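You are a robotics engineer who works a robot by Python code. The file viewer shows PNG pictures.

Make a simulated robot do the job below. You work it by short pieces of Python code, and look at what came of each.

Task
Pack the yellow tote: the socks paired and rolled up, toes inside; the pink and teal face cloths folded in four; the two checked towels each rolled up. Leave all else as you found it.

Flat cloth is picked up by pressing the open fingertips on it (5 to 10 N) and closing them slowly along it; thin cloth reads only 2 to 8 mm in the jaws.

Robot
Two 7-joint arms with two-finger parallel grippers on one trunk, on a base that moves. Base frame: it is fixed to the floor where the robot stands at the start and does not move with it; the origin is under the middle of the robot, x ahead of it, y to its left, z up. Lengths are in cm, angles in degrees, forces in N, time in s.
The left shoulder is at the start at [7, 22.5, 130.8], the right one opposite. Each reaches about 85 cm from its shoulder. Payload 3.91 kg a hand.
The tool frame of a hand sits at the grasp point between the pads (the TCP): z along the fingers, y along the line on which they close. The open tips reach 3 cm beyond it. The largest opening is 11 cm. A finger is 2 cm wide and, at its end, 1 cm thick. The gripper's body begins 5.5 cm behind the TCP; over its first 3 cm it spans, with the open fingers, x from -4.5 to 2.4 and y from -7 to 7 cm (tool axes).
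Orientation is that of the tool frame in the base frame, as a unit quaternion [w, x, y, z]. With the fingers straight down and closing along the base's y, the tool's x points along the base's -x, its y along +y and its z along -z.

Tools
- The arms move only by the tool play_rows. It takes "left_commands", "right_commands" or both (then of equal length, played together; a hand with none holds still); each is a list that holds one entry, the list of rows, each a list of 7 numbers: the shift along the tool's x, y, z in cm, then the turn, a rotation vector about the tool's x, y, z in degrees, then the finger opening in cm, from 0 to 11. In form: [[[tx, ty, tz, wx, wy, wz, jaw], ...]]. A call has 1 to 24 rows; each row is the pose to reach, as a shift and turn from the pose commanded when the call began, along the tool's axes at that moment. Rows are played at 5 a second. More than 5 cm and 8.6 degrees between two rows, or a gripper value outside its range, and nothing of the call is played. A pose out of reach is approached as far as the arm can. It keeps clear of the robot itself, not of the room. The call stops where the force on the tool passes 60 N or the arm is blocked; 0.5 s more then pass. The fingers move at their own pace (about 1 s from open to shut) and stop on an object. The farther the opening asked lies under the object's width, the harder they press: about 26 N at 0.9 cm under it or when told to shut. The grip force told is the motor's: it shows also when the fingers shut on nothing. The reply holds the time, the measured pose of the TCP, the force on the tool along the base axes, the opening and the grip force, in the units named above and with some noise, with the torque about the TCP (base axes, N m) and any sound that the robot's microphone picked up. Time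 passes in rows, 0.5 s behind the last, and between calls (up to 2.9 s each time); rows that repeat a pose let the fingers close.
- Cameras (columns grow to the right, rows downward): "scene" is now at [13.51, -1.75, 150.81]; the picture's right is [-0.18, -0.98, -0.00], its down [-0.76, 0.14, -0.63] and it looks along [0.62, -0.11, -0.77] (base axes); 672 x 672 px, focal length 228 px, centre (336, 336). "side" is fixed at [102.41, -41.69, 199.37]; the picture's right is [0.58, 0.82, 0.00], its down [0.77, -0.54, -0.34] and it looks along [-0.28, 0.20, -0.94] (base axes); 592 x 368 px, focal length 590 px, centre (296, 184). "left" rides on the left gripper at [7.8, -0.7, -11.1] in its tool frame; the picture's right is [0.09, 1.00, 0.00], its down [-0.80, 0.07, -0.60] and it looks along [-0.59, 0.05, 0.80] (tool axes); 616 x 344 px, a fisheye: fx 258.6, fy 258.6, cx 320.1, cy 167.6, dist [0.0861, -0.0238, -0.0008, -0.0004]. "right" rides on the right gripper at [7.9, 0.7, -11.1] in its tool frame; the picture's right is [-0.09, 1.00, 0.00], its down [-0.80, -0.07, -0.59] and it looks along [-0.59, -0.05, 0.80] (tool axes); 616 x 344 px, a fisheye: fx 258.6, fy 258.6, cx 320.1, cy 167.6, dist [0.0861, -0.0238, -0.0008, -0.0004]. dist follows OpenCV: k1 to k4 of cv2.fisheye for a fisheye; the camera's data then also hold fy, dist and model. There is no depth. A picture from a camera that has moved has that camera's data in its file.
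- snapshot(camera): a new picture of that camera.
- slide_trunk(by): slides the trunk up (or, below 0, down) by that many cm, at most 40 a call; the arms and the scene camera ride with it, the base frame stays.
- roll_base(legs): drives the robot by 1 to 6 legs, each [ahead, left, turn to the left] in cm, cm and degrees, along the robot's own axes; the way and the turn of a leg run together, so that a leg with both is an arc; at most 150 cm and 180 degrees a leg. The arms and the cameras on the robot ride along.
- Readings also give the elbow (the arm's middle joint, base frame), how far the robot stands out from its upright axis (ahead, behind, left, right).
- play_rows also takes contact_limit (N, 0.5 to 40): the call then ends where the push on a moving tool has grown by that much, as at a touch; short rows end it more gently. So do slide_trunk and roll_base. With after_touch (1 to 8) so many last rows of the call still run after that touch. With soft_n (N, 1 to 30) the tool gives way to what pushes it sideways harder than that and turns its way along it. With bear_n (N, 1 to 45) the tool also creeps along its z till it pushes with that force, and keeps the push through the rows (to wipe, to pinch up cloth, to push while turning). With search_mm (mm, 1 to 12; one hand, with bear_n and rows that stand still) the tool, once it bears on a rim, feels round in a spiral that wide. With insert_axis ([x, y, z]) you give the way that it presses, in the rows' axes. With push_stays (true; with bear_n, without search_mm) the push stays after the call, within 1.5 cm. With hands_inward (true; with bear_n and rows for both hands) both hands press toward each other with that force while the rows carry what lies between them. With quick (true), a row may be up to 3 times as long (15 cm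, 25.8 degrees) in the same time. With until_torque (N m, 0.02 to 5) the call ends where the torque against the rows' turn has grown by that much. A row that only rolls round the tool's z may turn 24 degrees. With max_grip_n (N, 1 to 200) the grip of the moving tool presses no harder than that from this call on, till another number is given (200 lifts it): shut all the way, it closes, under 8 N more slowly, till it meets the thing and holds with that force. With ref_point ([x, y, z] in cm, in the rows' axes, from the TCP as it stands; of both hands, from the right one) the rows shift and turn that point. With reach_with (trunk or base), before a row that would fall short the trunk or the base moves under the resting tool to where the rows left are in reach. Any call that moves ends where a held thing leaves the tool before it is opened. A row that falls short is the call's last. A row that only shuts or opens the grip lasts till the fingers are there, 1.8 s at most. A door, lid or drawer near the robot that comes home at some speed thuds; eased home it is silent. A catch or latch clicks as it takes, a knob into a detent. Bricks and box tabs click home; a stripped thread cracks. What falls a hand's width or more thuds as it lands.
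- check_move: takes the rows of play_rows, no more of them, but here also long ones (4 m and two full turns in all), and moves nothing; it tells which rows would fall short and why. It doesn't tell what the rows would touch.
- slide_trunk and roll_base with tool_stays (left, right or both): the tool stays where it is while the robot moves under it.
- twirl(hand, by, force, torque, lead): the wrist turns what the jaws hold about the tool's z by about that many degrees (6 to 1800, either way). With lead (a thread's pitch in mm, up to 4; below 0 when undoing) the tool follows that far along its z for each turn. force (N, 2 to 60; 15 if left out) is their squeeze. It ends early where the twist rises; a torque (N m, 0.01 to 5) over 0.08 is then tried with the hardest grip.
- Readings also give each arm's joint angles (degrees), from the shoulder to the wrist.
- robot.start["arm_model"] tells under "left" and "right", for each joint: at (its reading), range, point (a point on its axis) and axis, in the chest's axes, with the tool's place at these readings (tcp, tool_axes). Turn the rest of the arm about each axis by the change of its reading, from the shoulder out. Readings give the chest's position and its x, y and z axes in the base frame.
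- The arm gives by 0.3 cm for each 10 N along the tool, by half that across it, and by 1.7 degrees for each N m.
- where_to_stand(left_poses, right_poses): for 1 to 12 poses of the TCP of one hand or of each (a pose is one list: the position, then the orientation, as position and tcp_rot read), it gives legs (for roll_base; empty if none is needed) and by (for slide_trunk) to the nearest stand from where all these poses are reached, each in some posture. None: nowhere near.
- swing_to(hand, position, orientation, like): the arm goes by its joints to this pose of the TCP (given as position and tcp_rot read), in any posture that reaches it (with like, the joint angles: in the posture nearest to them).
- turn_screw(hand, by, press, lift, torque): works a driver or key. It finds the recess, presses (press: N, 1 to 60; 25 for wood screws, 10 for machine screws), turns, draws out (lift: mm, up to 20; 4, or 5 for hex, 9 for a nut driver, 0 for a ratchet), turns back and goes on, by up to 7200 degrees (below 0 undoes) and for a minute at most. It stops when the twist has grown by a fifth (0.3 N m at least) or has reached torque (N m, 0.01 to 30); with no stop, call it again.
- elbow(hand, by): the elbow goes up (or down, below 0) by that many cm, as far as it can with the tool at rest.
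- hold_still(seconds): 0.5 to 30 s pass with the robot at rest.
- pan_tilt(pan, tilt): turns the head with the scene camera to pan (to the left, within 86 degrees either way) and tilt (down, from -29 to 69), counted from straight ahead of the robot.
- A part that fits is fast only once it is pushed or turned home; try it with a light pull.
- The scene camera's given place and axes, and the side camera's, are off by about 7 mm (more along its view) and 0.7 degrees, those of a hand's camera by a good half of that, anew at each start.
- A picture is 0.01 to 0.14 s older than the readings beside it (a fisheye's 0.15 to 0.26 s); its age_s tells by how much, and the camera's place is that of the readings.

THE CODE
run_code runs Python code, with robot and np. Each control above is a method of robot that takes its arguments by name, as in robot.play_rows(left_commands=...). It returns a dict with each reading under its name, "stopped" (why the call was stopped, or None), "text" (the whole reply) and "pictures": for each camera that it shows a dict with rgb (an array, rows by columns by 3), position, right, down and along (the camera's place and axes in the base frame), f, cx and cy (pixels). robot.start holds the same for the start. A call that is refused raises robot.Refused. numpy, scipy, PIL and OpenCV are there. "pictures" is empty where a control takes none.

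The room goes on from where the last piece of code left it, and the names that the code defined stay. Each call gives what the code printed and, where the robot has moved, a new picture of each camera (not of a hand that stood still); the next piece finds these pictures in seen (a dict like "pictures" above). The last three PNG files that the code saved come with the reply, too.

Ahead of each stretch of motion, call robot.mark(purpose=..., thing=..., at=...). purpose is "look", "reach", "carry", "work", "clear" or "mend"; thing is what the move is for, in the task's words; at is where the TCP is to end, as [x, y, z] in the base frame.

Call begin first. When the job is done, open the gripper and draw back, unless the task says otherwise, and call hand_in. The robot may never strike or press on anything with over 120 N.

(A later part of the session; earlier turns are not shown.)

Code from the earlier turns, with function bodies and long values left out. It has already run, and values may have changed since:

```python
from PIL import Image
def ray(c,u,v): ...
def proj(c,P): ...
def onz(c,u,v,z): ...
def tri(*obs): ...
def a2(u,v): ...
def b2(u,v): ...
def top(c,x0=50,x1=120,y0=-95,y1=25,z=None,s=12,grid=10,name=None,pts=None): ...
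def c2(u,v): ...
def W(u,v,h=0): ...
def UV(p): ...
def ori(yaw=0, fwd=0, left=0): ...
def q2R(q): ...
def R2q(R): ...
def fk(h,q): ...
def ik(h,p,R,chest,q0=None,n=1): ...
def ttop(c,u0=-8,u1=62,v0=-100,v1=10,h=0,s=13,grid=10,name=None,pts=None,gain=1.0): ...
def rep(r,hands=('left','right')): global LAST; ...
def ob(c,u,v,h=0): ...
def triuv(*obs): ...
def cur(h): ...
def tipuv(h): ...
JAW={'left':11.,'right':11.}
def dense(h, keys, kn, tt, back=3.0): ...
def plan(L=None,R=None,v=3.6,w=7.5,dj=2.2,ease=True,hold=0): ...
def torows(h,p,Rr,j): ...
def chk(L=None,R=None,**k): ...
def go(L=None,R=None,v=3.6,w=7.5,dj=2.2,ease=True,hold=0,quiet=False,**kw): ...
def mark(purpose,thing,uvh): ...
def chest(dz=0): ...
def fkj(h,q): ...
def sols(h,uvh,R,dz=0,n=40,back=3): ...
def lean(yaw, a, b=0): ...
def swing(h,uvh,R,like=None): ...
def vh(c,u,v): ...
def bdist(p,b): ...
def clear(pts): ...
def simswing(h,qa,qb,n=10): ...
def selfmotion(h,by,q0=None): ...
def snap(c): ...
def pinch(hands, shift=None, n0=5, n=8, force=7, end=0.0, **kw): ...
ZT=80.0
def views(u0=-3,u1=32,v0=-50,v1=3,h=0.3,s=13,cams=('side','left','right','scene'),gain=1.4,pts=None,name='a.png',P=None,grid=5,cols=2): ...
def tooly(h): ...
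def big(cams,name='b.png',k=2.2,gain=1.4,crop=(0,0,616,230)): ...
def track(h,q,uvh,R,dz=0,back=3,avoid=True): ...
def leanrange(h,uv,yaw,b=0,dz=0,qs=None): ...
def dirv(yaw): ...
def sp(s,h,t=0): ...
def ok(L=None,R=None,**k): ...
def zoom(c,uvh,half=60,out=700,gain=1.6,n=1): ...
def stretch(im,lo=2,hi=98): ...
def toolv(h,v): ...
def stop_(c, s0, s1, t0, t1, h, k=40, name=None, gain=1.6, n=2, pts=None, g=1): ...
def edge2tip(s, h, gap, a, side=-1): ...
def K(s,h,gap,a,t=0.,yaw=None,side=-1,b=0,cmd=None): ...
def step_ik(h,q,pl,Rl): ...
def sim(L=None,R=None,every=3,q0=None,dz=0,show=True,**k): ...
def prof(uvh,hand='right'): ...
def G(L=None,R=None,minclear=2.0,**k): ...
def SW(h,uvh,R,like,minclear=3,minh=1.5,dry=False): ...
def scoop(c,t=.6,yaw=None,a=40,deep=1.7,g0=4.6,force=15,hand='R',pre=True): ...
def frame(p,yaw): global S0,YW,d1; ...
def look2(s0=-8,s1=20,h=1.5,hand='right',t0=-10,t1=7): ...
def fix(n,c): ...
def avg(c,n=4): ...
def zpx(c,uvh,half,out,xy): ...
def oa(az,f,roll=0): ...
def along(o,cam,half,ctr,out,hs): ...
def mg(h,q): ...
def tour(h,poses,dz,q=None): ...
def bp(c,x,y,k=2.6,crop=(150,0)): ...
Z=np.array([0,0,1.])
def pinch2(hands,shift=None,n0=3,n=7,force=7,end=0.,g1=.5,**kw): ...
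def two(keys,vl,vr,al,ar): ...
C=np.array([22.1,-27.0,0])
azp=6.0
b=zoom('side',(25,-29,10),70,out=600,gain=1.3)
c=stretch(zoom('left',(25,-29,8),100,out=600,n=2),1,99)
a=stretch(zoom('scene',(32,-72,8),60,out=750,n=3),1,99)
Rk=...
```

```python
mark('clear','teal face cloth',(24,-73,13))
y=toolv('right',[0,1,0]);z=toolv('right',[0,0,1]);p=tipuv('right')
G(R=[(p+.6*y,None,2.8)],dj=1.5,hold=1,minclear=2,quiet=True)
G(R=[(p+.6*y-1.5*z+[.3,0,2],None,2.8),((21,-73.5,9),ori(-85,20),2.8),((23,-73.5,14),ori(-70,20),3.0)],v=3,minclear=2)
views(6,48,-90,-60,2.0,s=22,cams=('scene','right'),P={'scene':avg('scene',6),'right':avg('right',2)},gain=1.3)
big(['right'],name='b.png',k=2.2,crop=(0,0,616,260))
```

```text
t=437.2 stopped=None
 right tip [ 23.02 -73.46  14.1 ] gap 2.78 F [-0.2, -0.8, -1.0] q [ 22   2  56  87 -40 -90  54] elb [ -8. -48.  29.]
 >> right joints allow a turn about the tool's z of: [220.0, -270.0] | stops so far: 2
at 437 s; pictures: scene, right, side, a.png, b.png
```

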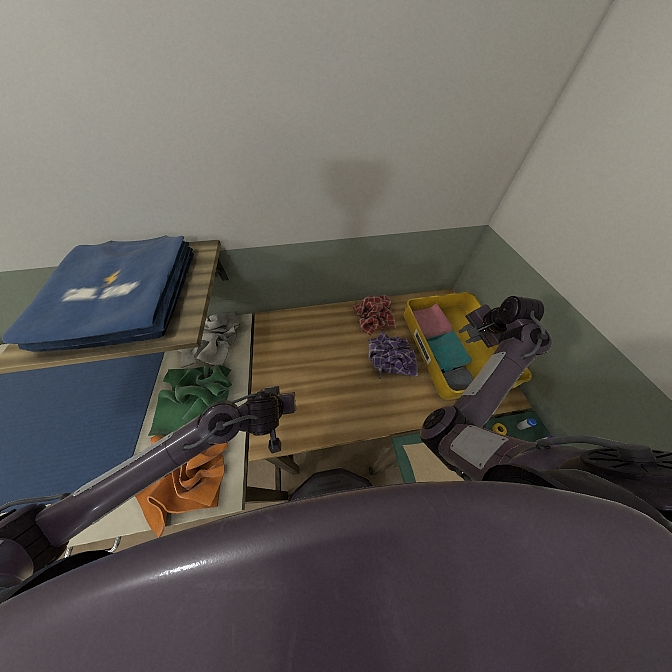

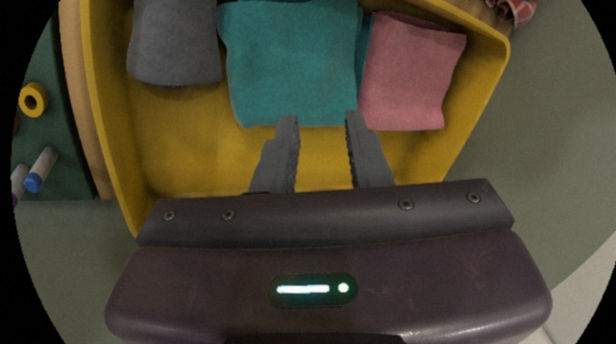

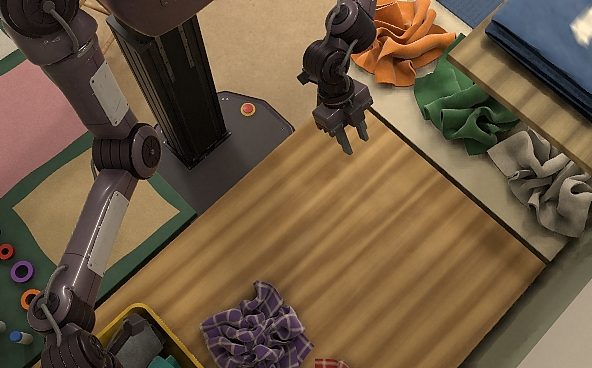

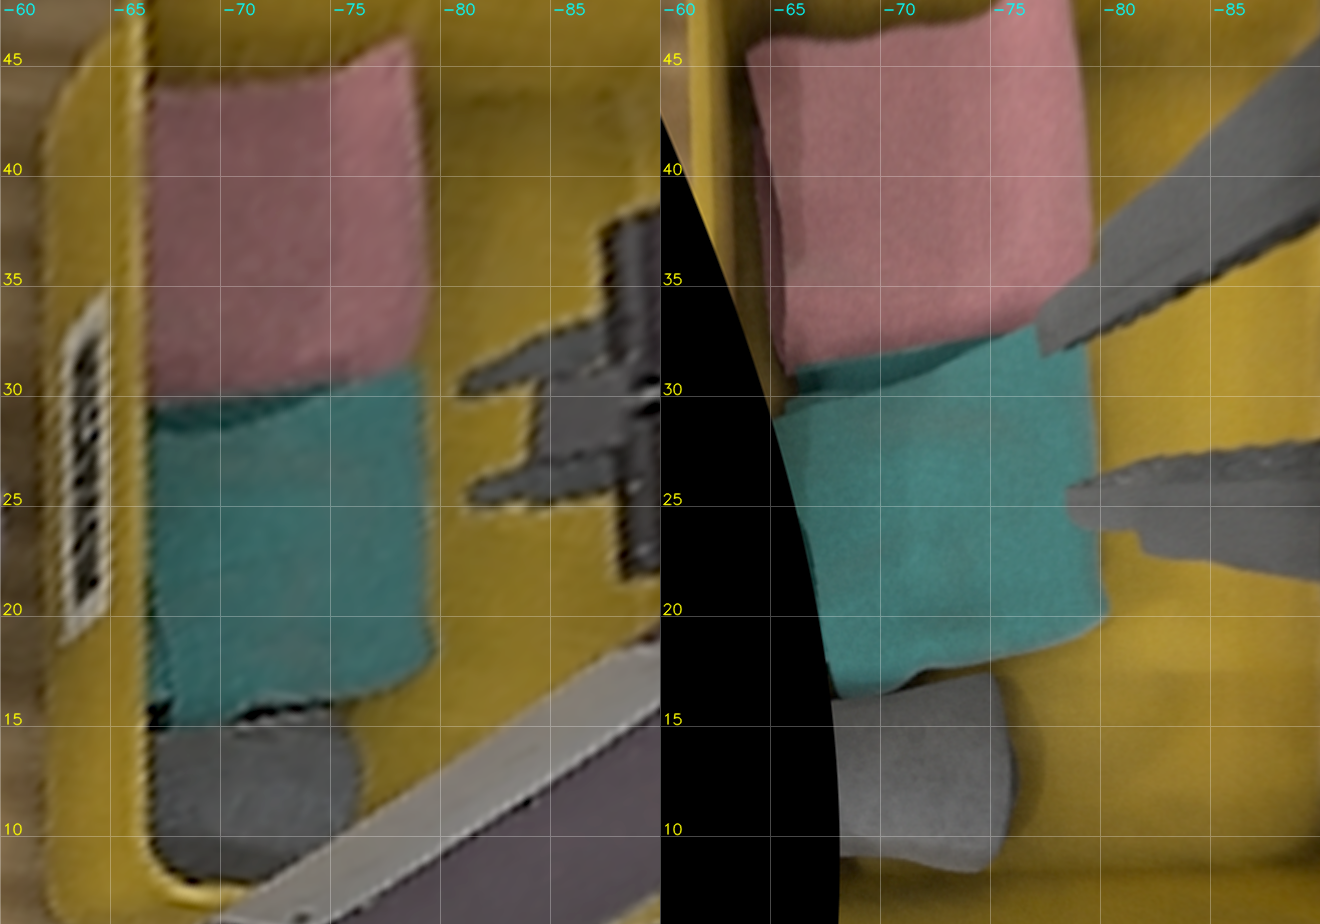

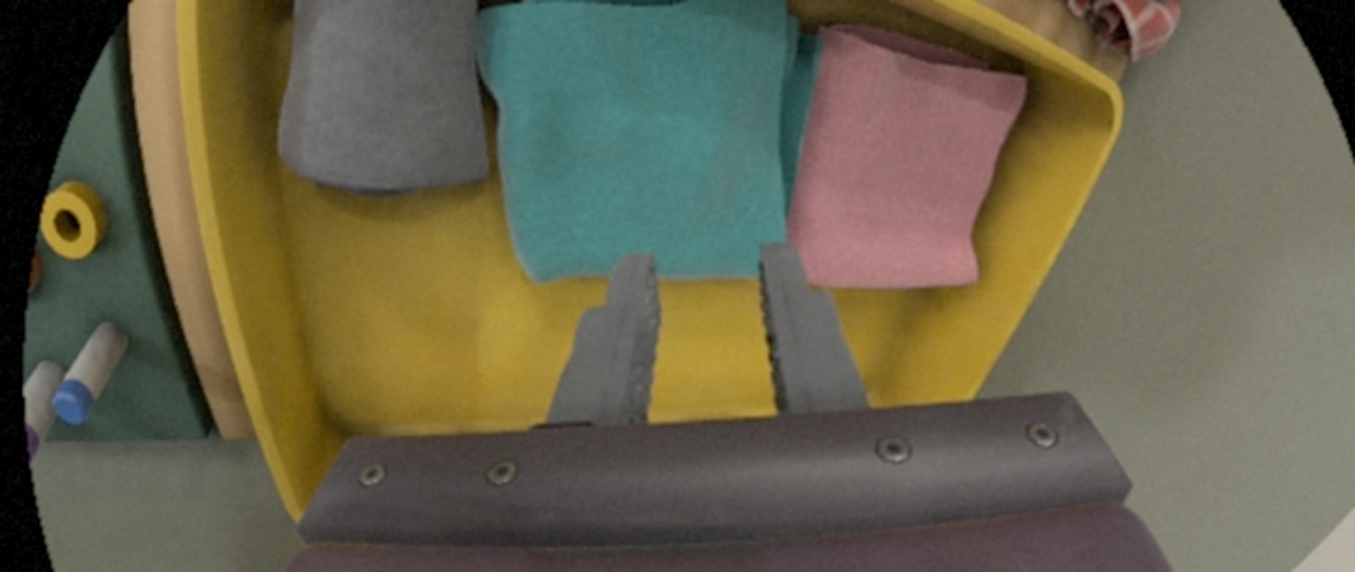

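```python
cs=avg('side',10)
a=ttop(cs,13,40,-65,-40,2.0,s=36,grid=5,gain=1.3)
b=stretch(zoom('left',(26,-52,2),40,out=972,n=8),1,99)
Image.fromarray(np.hstack([a,b])).save('a.png')
```

```text
at 437 s; pictures: a.png
```

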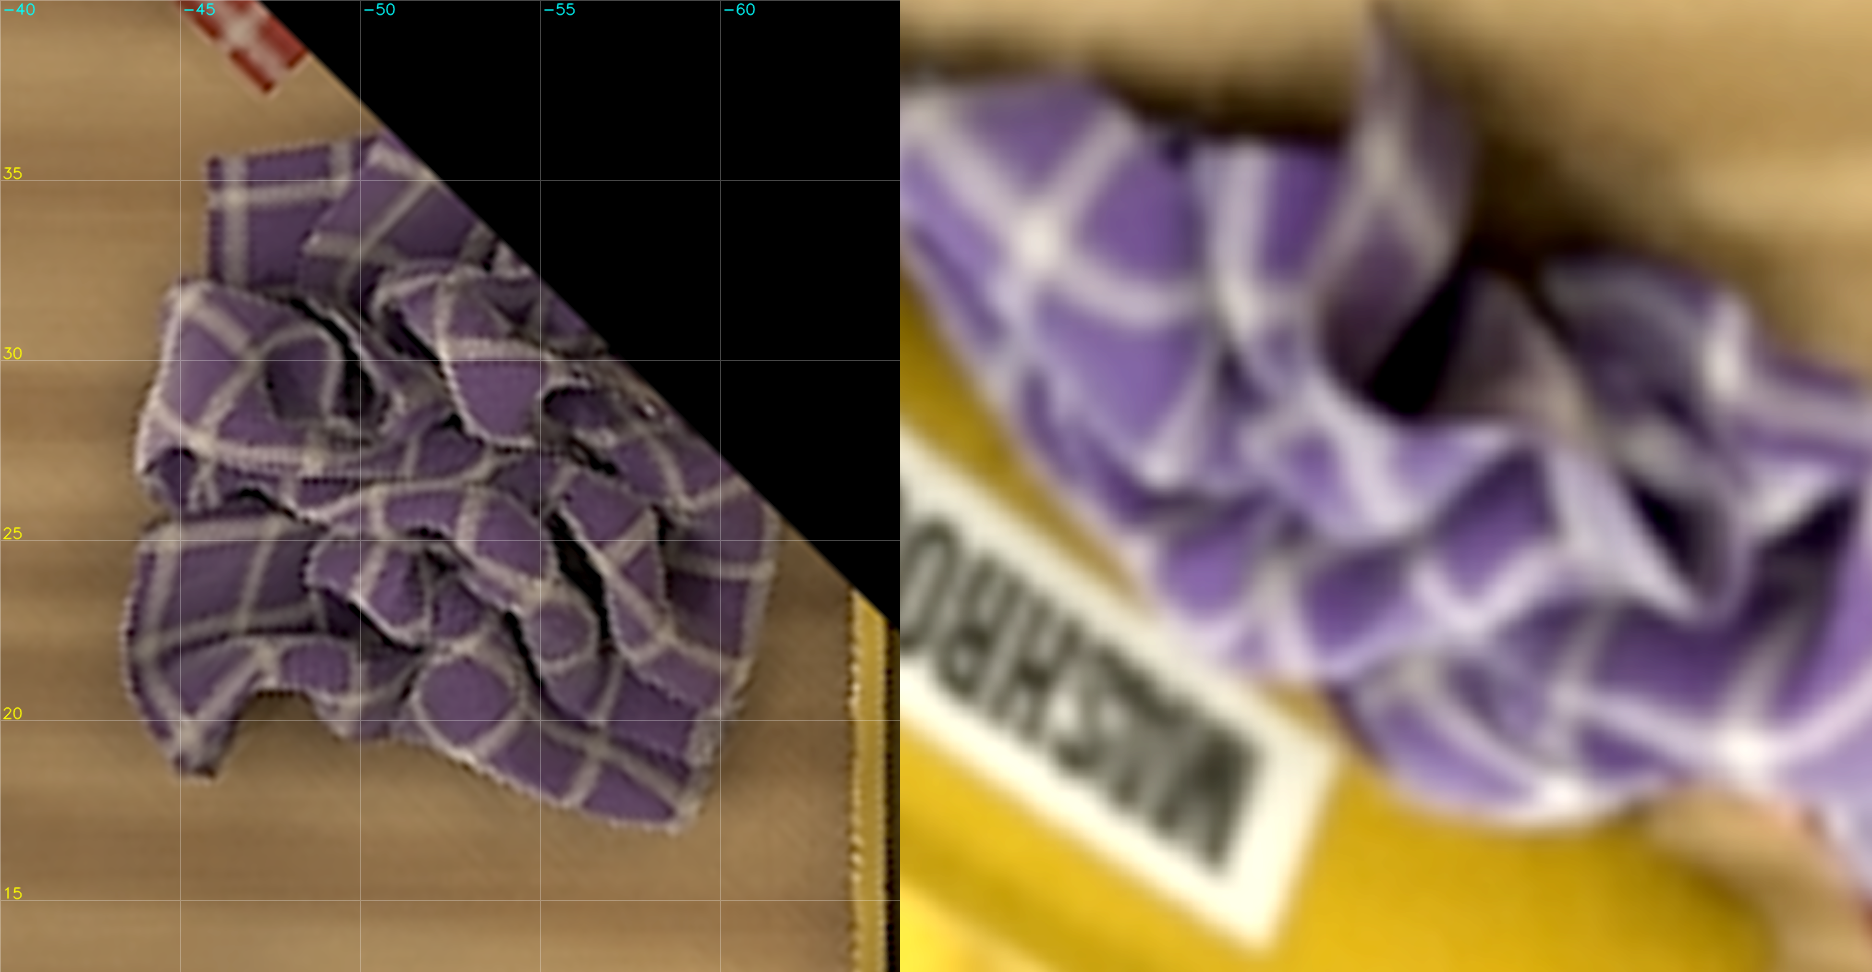

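```python
Rk=[((22,-64,15),ori(-35,20),3.2),((22,-53,14),ori(0,18),3.4)]
print(ok(None,Rk));o=sim(None,Rk,every=3)
mark('reach','purple checked towel',(34,-47,1))
G(R=Rk,v=3.6)
cr=avg('right',4)
Image.fromarray(stretch(zoom('right',(26,-53,2),125,out=1100,n=4),1,99.5)).save('a.png')
```

```text
11 rows: every row is in reach
r 0 err 0.0 [ 21   2  55  88 -41 -90  53] elb [ -8. -47.  29.] (14.6, 'Rwall', 3)
r 3 err 0.0 [ 19  -5  53  96 -52 -93  44] elb [ -9. -44.  28.] (17.8, 'tote', 4)
r 6 err 0.3 [ 20  -8  51  97 -82 -95  55] elb [ -9. -42.  28.] (17.8, 'tote', 4)
r 9 err 0.4 [ 12  -8  37 101 -84 -93  50] elb [-12. -42.  27.] (18.9, 'tote', 4)
r 10 err 0.3 [ 12  -8  35 101 -84 -93  48] elb [-12. -42.  27.] (19.2, 'tote', 4)
right worst (14.6, 'Rwall', 3)
t=440.4 stopped=None
 right tip [ 22.04 -52.97  13.98] gap 3.39 F [-1.5, 0.1, 0.6] q [  8 -10  34 105 -65 -93  31] elb [-14. -41.  27.]
 >> right joints allow a turn about the tool's z of: [250.0, -20.0] | stops so far: 2
at 440 s; pictures: scene, right, side, a.png
```

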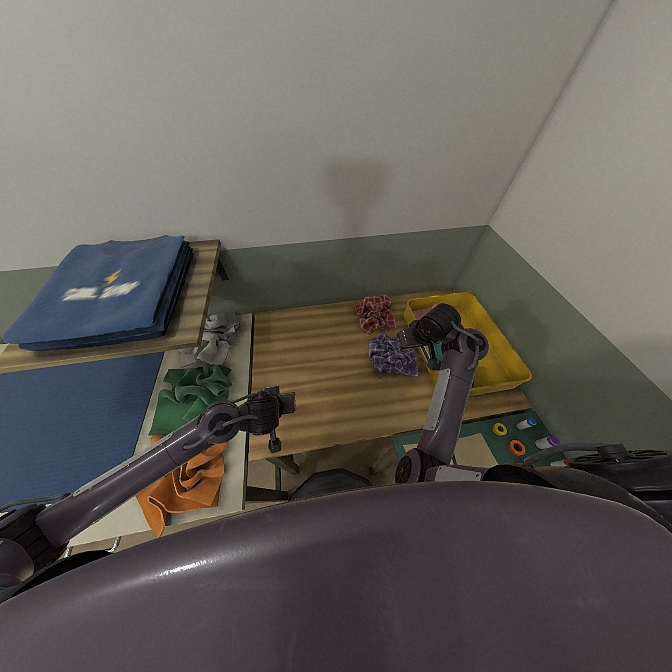

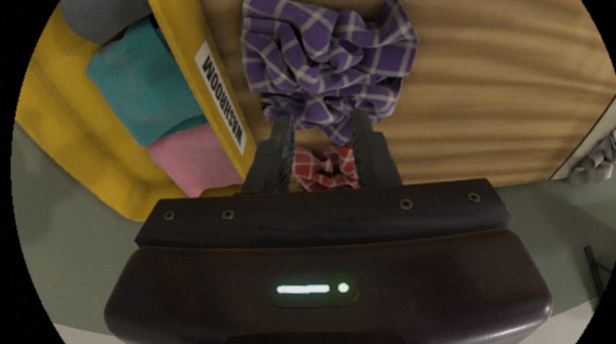

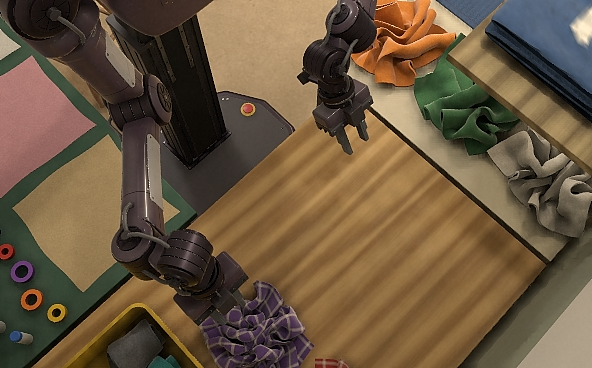

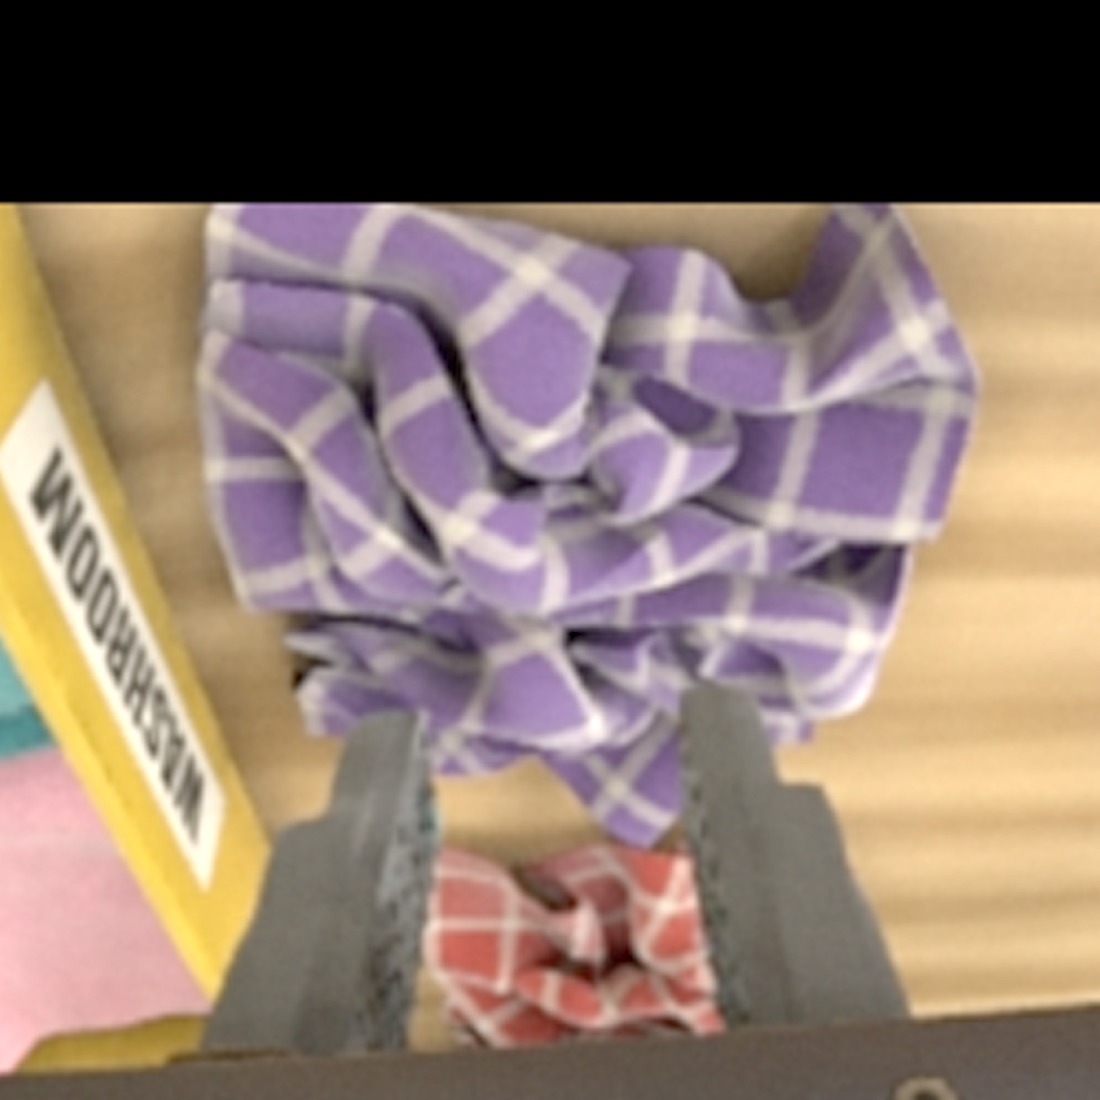

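```python
cs=avg('side',6);cl=avg('left',6);cc=avg('scene',6);cr=avg('right',3)
views(12,40,-54,-38,1.0,s=26,cams=('side','left','right','scene'),P={'side':cs,'left':cl,'right':cr,'scene':cc},gain=1.4,grid=2,cols=4)
for az_,f_ in ((-50,42),(-60,42),(-40,45),(-55,50)):
    for ro in (0,-50):
        S=sols('left',(19.5,-45.3,.8),oa(az_,f_,ro),n=10)
        print(az_,f_,ro,[(round(x[0]),x[1].round().astype(int).tolist(),x[2][3].round().tolist()) for x in S[:1]])
```

```text
-50 42 0 [(15, [54, -8, -115, 58, -10, -26, 88], [4.0, -5.0, 38.0])]
-50 42 -50 [(19, [40, -4, -92, 58, -9, -29, 110], [-1.0, -4.0, 33.0])]
-60 42 0 [(19, [48, -4, -101, 56, -14, -19, 66], [2.0, -4.0, 36.0])]
-60 42 -50 [(20, [36, -3, -80, 56, -16, -24, 92], [-2.0, -3.0, 32.0])]
-40 45 0 [(14, [19, -9, -67, 57, 9, -33, 24], [-10.0, -6.0, 28.0])]
-40 45 -50 [(16, [46, -7, -106, 58, -2, -36, 129], [1.0, -5.0, 35.0])]
-55 50 0 [(19, [52, -4, -117, 58, 3, -20, 79], [3.0, -4.0, 37.0])]
-55 50 -50 [(22, [31, -1, -81, 58, -3, -20, 89], [-4.0, -2.0, 30.0])]
at 440 s; pictures: a.png
```

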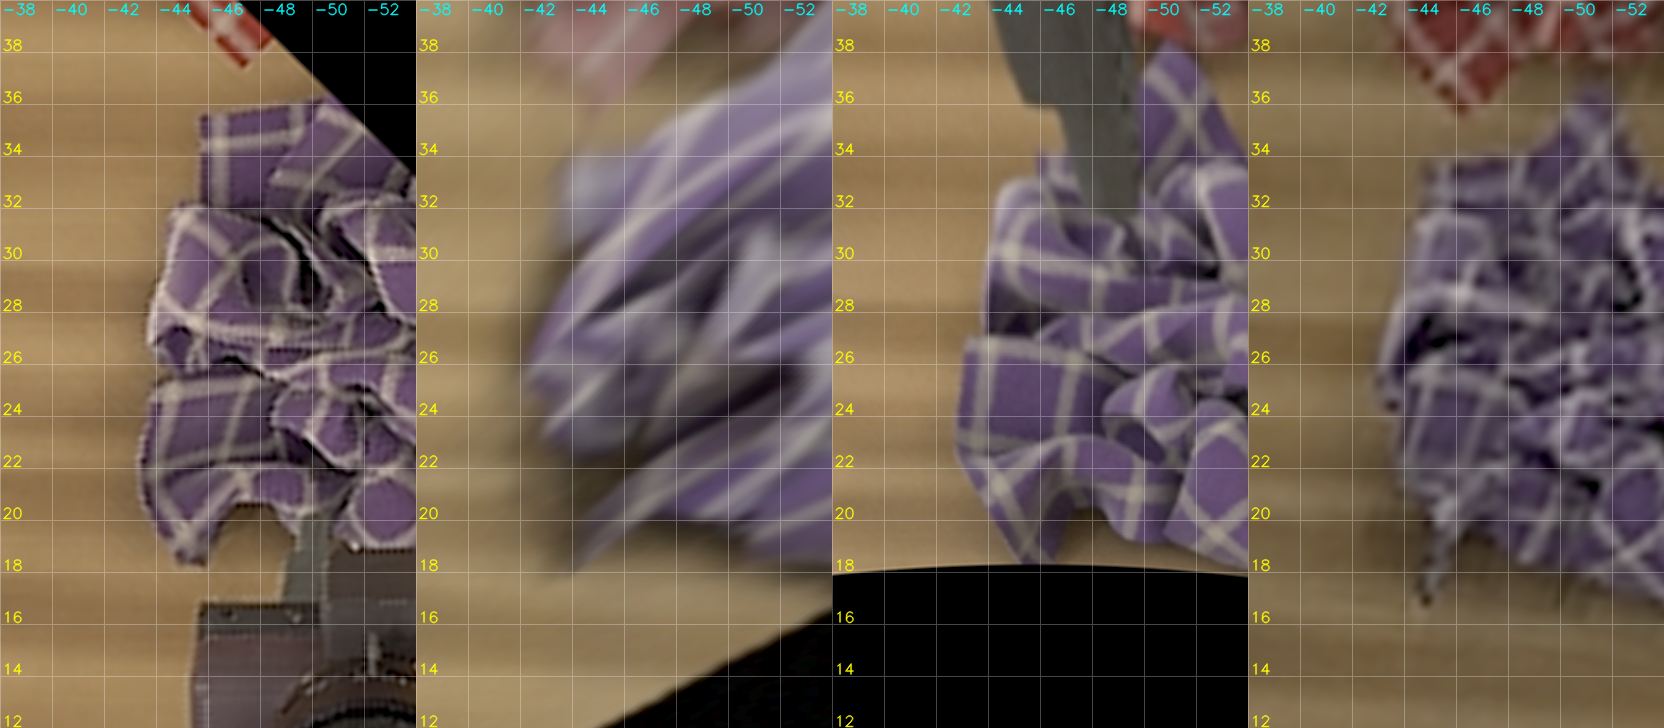

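```python
Rk=[((31,-48.5,9),ori(3,22),3.0),((34.2,-47.3,3.0),ori(5,24),3.0)]
Lk=[((14,-24,8),oa(-30,36),4.6),((15.5,-38,6),oa(-48,42),4.6)]
print(ok(Lk,Rk));o=sim(Lk,Rk,every=3)
print(ok(Lk+[((19.8,-46,.9),oa(-48,42),4.6)],Rk+[((35,-47.3,.7),ori(5,24),3)]))
```

```text
9 rows: every row is in reach
l 0 err 0.0 [ 20  43 -65 115 -24 -67  89] elb [-11.  20.  34.] (12.5, 'Lshelf', 3)
l 3 err 0.0 [ 32  38 -83 111 -11 -57  72] elb [-7. 17. 35.] (14.9, 'Lshelf', 3)
l 6 err 0.0 [ 37  24 -89  98  -9 -47  63] elb [-3. 11. 33.] (14.6, 'table', 4)
l 8 err 0.0 [ 39  16 -90  88  -9 -42  60] elb [-2.  7. 33.] (13.3, 'table', 4)
left worst (12.5, 'Lshelf', 3)
r 0 err 0.0 [  8  -6  29 101 -64 -90  34] elb [-14. -43.  27.] (19.1, 'tote', 4)
r 3 err 0.0 [ 12  12   4  87 -47 -72  41] elb [-12. -51.  28.] (16.7, 'Rshelf', 0)
r 6 err 0.0 [ 17  17  -9  75 -34 -61  37] elb [-10. -53.  29.] (15.2, 'tote', 4)
r 8 err 0.0 [ 18  18 -13  70 -29 -56  36] elb [ -9. -53.  29.] (13.1, 'table', 4)
right worst (13.1, 'table', 4)
12 rows: every row is in reach
at 440 s; pictures: scene, side
```

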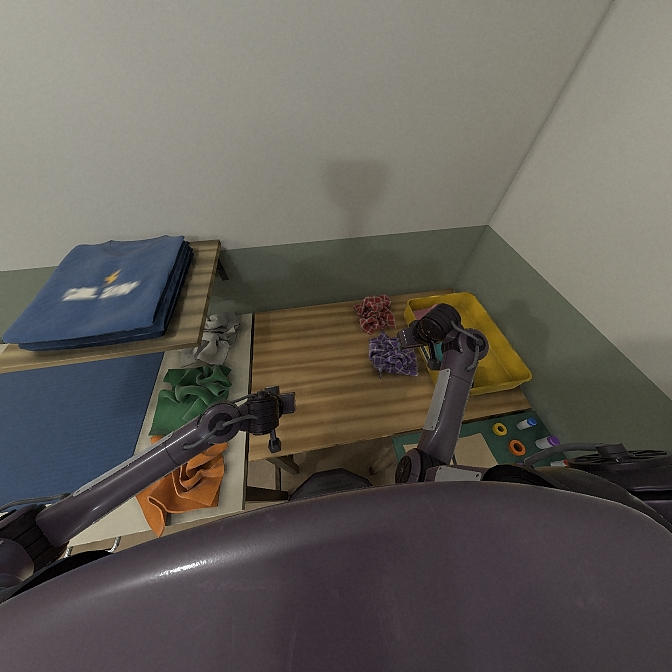

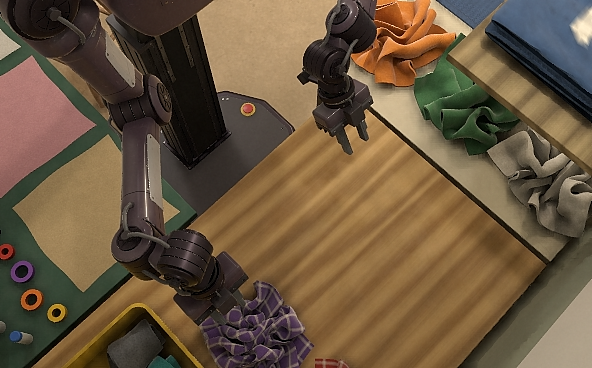

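```python
Rk=[((32.5,-47.5,9),ori(3,20),3.0),((35.0,-45.9,3.6),ori(4,20),3.0),((35.0,-46.2,1.2),ori(5,20),3.0),((34.9,-48.1,1.0),ori(5,20),3.0)]
Lk=[((14,-24,8),oa(-30,36),4.6),((15,-35,6.5),oa(-44,41),4.8),((16.2,-40,4.5),oa(-48,42),4.8),((16.8,-42,3.6),oa(-48,42),4.8)]
G(Lk,Rk,v=3.0)
a=stretch(zoom('right',(34,-47,1),90,out=600,n=2),1,99);b=stretch(zoom('side',(34,-47,1),35,out=600,n=3),1,95);c=stretch(zoom('left',(19,-45,1),90,out=600,n=2),1,99)
Image.fromarray(np.hstack([a,b,c])).save('a.png')
```

```text
t=443.9 stopped=None
 left tip [ 16.82 -42.08   3.51] gap 4.87 F [0.9, -1.4, 0.8] q [ 38   7 -90  77  -7 -39  59] elb [-1.  2. 32.]
 right tip [ 34.95 -48.21   0.95] gap 3.10 F [-1.5, -0.9, -0.1] q [ 22  16 -13  62 -31 -56  35] elb [ -7. -53.  30.]
 >> left joints allow a turn about the tool's z of: [300.0, -120.0] | right joints allow a turn about the tool's z of: [130.0, -310.0] | stops so far: 2
at 444 s; pictures: scene, right, left, side, a.png
```

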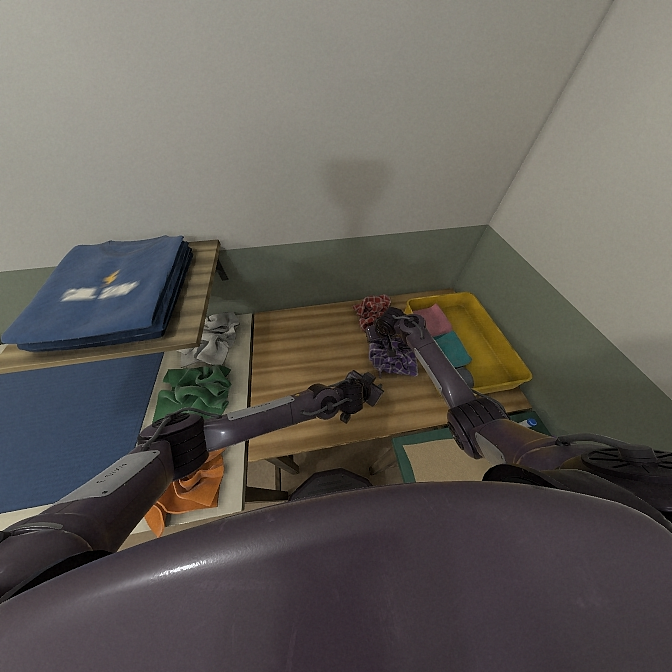

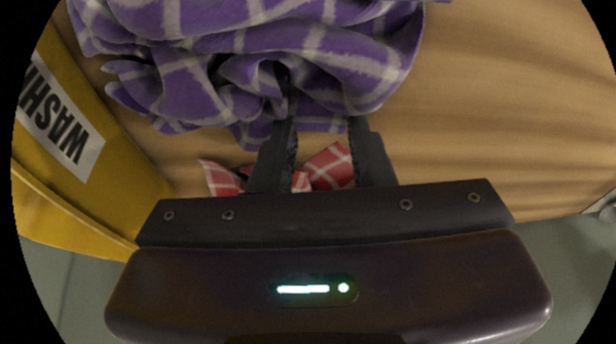

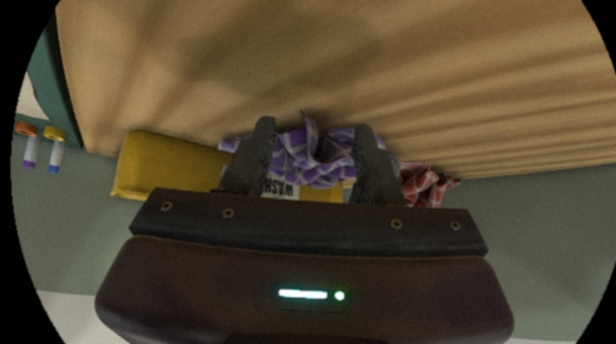

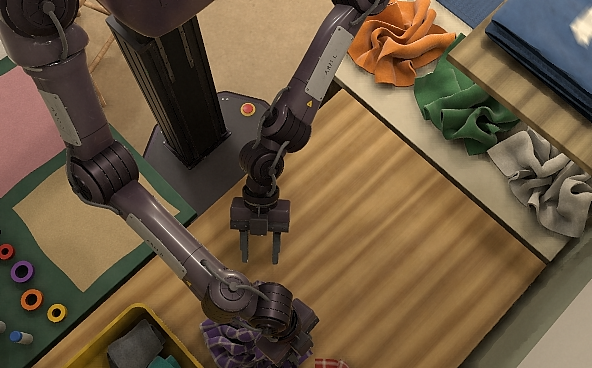

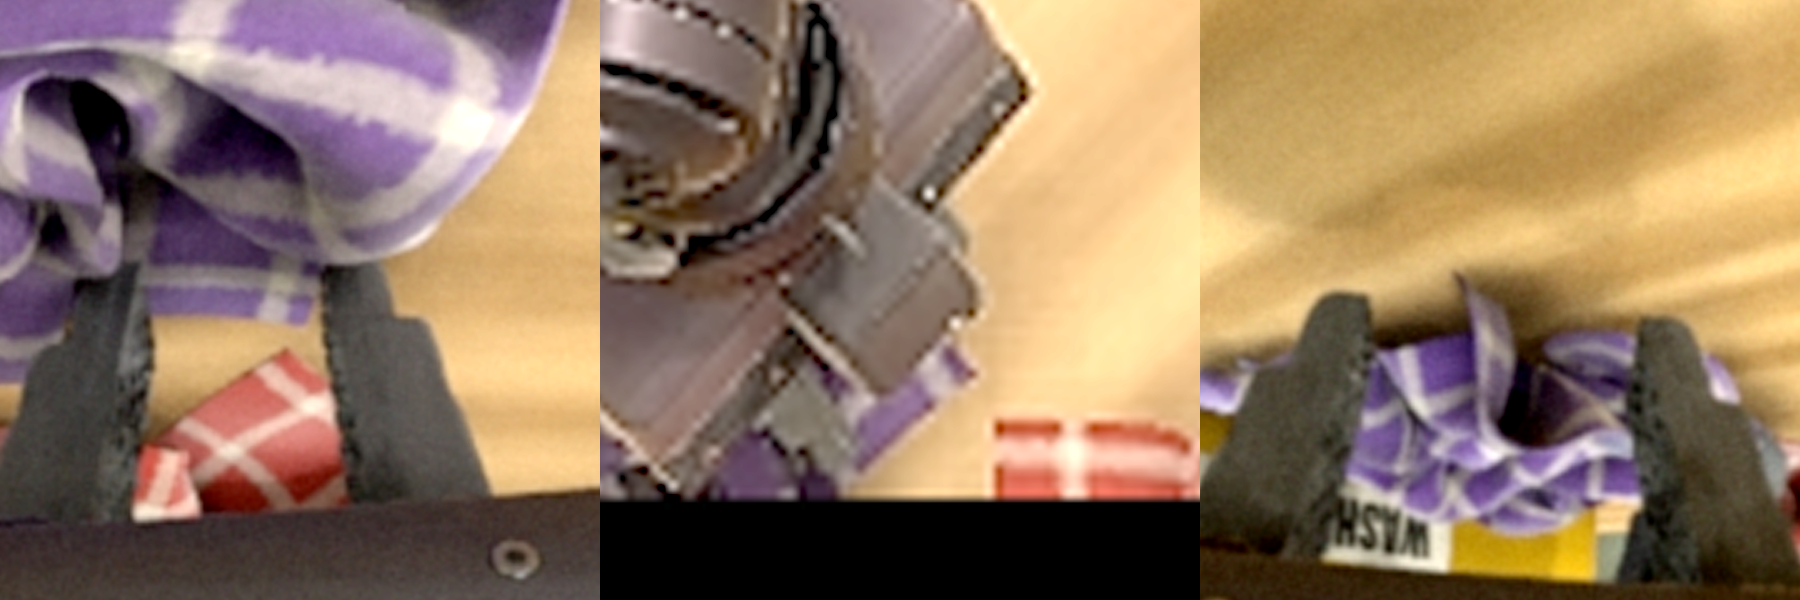

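```python
o=zpx('right',(34,-47,1),90,600,(307,325));print(UV(onz(*o,ZT+.15)))
o=zpx('right',(34,-47,1),90,600,(150,316));print(UV(onz(*o,ZT+.15)))
o=zpx('right',(34,-47,1),90,600,(320,268));print(UV(onz(*o,ZT+.15)))
o=zpx('side',(34,-47,1),35,600,(378,375));print(UV(onz(*o,ZT+.15)))
o=zpx('left',(19,-45,1),90,600,(258,270));print(UV(onz(*o,ZT+.15)),triuv(o,ob(cs,18.3,-45.9,1)))
o=zpx('left',(19,-45,1),90,600,(310,330));print([UV(onz(*o,ZT+h)).round(1) for h in (1,2,3)])
```

```text
[ 35.65760532 -46.71753771   0.15      ]
[ 35.36549146 -49.83060815   0.15      ]
[ 34.04499076 -46.58166619   0.15      ]
[ 36.38632007 -46.834177     0.15      ]
[ 18.45406749 -45.97751865   0.15      ] (array([ 18.21, -45.79,   0.29]), [0.07, 0.07])
[array([ 20.6, -46.2,   1. ]), array([ 18.7, -44.3,   2. ]), array([ 16.9, -42.4,   3. ])]
at 444 s; pictures: none, as the robot has not moved
```

```python
G([((18.0,-45.4,1.6),None,3.6),((19.4,-47.0,.9),None,3.6)],[((34.9,-48.5,1.05),None,3.1),((34.9,-48.7,.9),None,3.1)],v=1.6,quiet=True)
c0=stretch(zoom('left',(19,-46.5,1),80,out=600,n=1),1,99)
g=3.1;rowsR=[[0,0,0,0,0,0,g]]*3+[[.06*(i%2),round(-.3*(g-max(g*(1-i/6),.4))/2,3),0,0,0,0,round(g*(1-i/6),2)] for i in range(1,7)]
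rowsR+= [rowsR[-1]]*2
rep(robot.play_rows(right_commands=[rowsR],bear_n=6),('right',));JAW['right']=0
G(L=[(None,None,0)],dj=1.2,hold=2,ease=False)
a=stretch(zoom('right',(34,-48,1),80,out=600,n=2),1,99);c=stretch(zoom('left',(19,-46.5,1),80,out=600,n=2),1,99)
Image.fromarray(np.hstack([a,c0,c])).save('a.png')
```

```text
t=453.1 stopped=None
 right tip [ 35.33 -49.03   0.47] gap 0.00 F [-0.4, 2.4, 5.5] q [ 23  17 -13  60 -30 -54  33] elb [ -6. -53.  30.]
 >> right joints allow a turn about the tool's z of: [140.0, -310.0] | stops so far: 2
t=455.3 stopped=None
 left tip [ 19.41 -46.94   0.94] gap 0.20 F [0.2, -1.8, 0.2] q [ 39  -6 -91  56  -7 -32  58] elb [-1. -5. 33.]
 >> left joints allow a turn about the tool's z of: [100.0, -40.0] | stops so far: 2
at 455 s; pictures: scene, right, left, side, a.png
```

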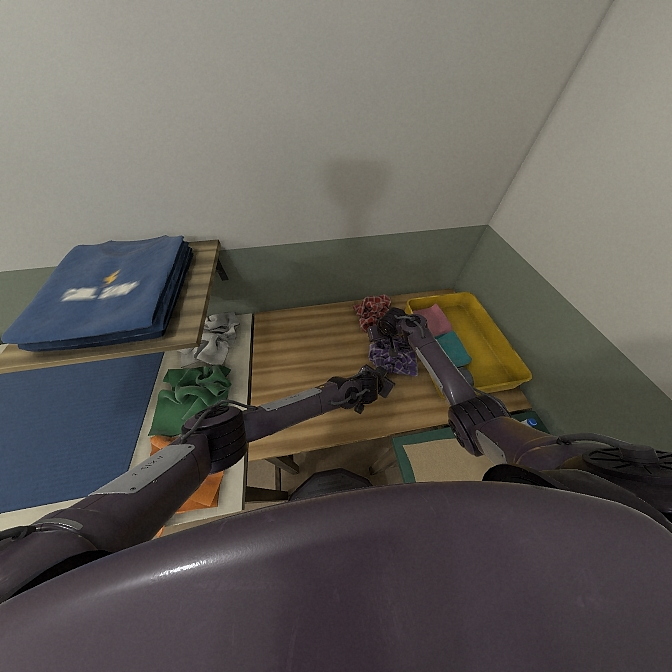

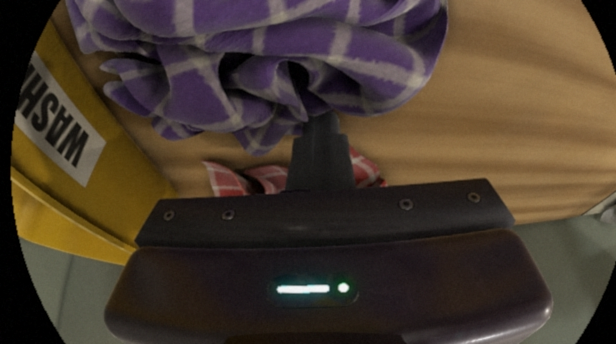

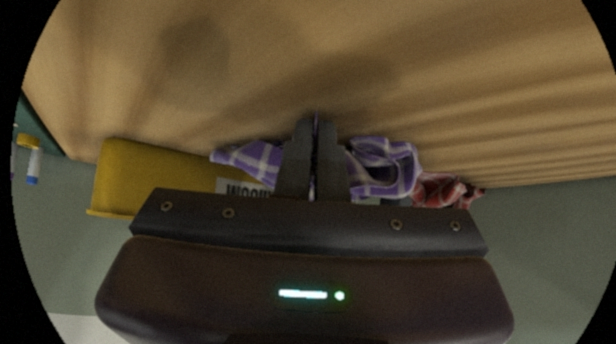

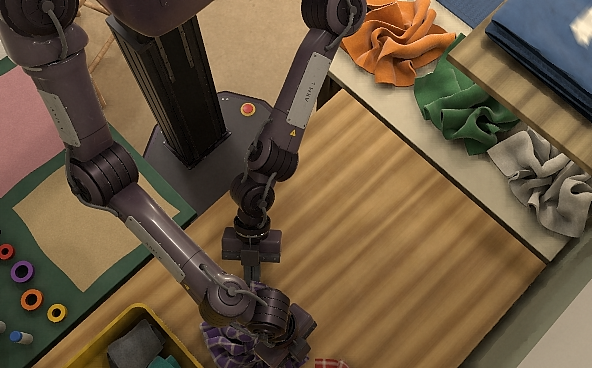

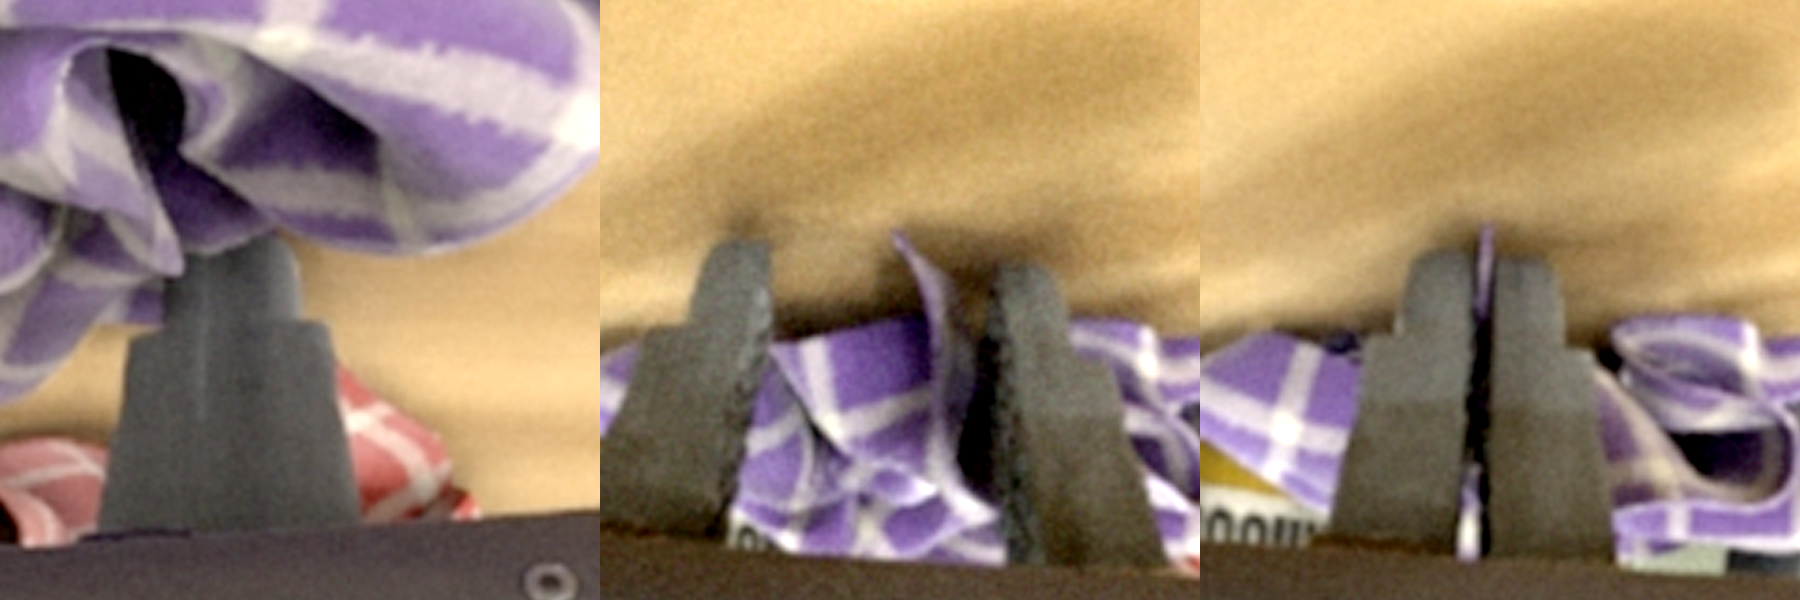

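```python
Lk=[((19,-44,3.5),oa(-46,42),0),((22,-32,5),oa(-30,38),0),((26,-24.5,4),oa(-20,36),0)]
print(ok(Lk,None));o=sim(Lk,None,every=20)
mark('work','purple checked towel',(26,-24.5,4))
G(L=Lk,v=2.6,hold=1)
views(10,45,-65,-18,0.3,s=15,gain=1.3)
```

```text
8 rows: every row is in reach
l 0 err 0.0 [ 39  -3 -90  62  -8 -35  59] elb [-1. -3. 33.] (9.6, 'table', 4)
l 7 err 0.0 [ 35  22 -75  83 -14 -50  72] elb [-3. 10. 33.] (10.4, 'Lshelf', 2)
left worst (9.6, 'table', 4)
t=457.9 stopped=None
 left tip [ 26.   -24.48   3.9 ] gap 0.20 F [-0.7, -3.2, 0.7] q [ 35  23 -75  84 -14 -50  72] elb [-3. 10. 33.]
 >> left joints allow a turn about the tool's z of: [320.0, -150.0] | stops so far: 2
at 458 s; pictures: scene, left, side, a.png
```

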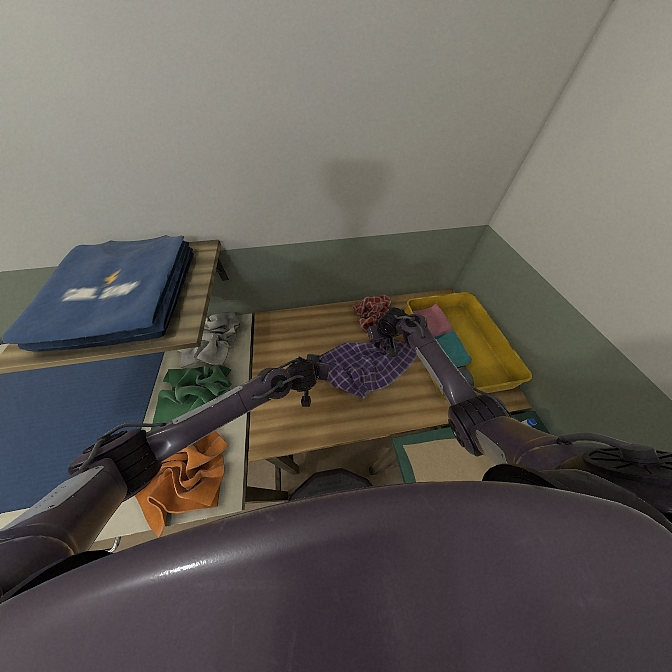

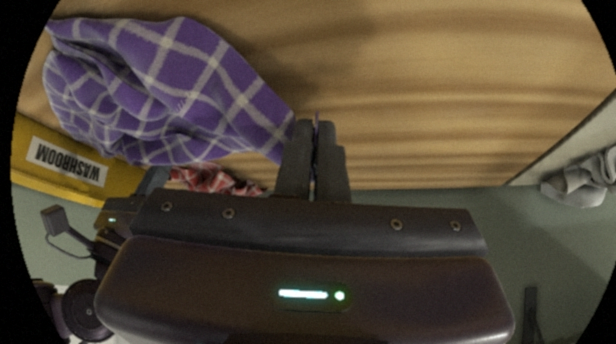

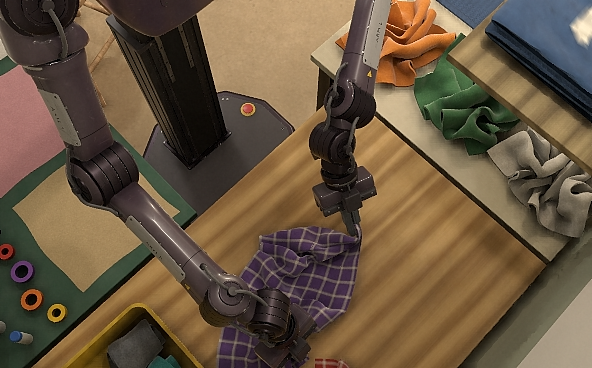

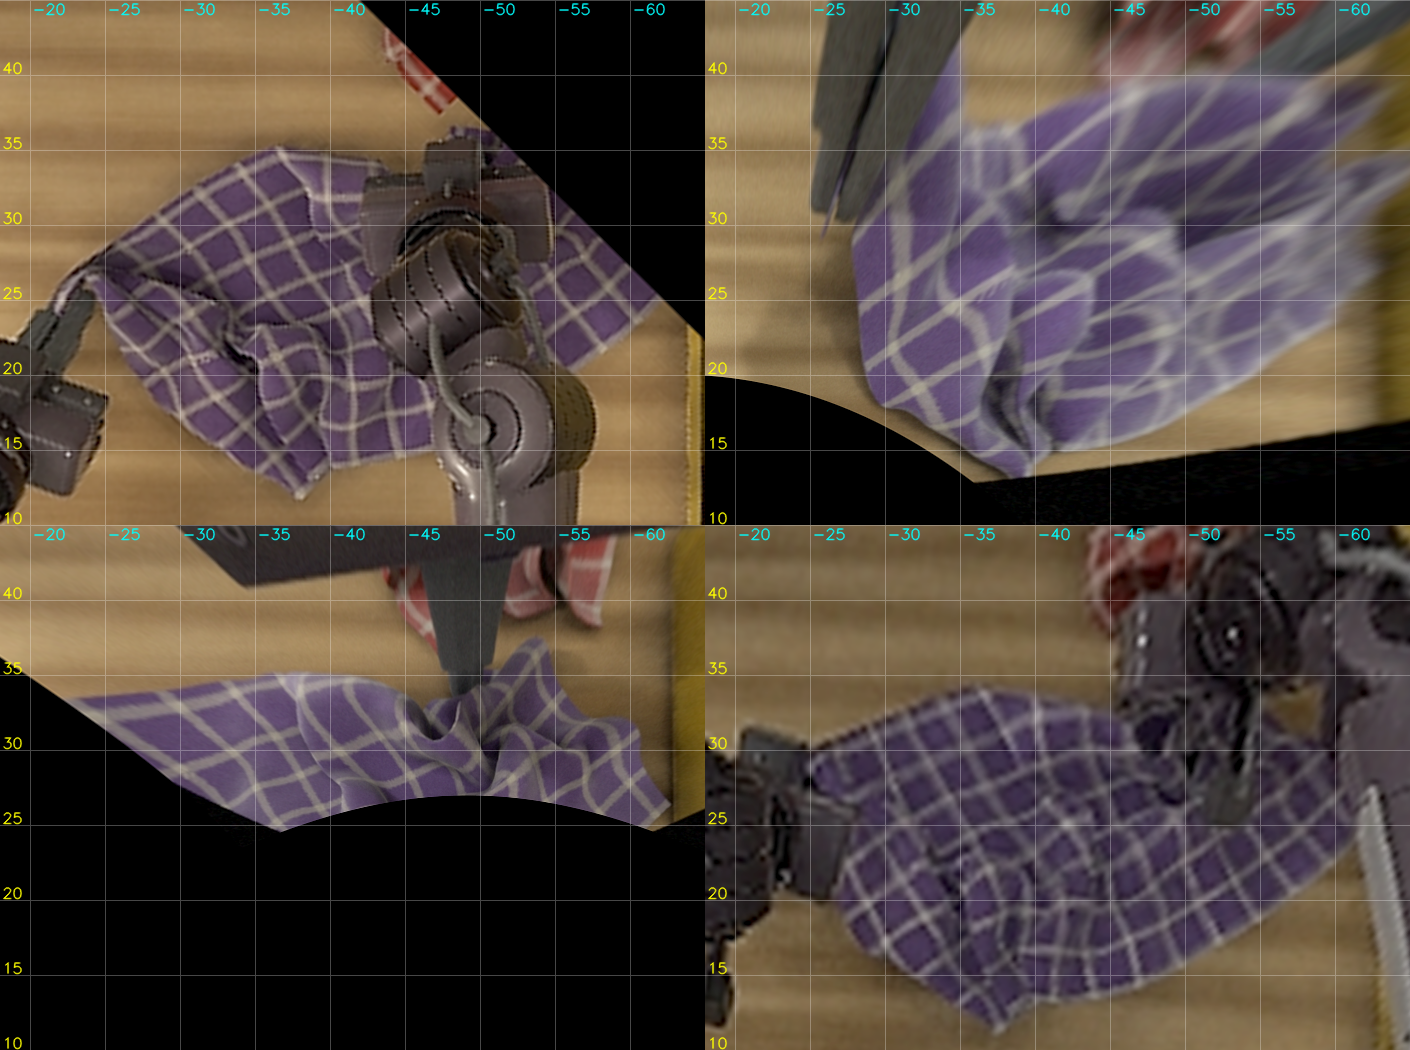

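```python
cs=avg('side',8)
ttop(cs,8,38,-52,-18,0.5,s=34,grid=5,name='a.png',gain=1.5)
big(['left','right'],name='b.png',k=2.3,crop=(0,0,616,220))
```

```text
at 458 s; pictures: a.png, b.png
```

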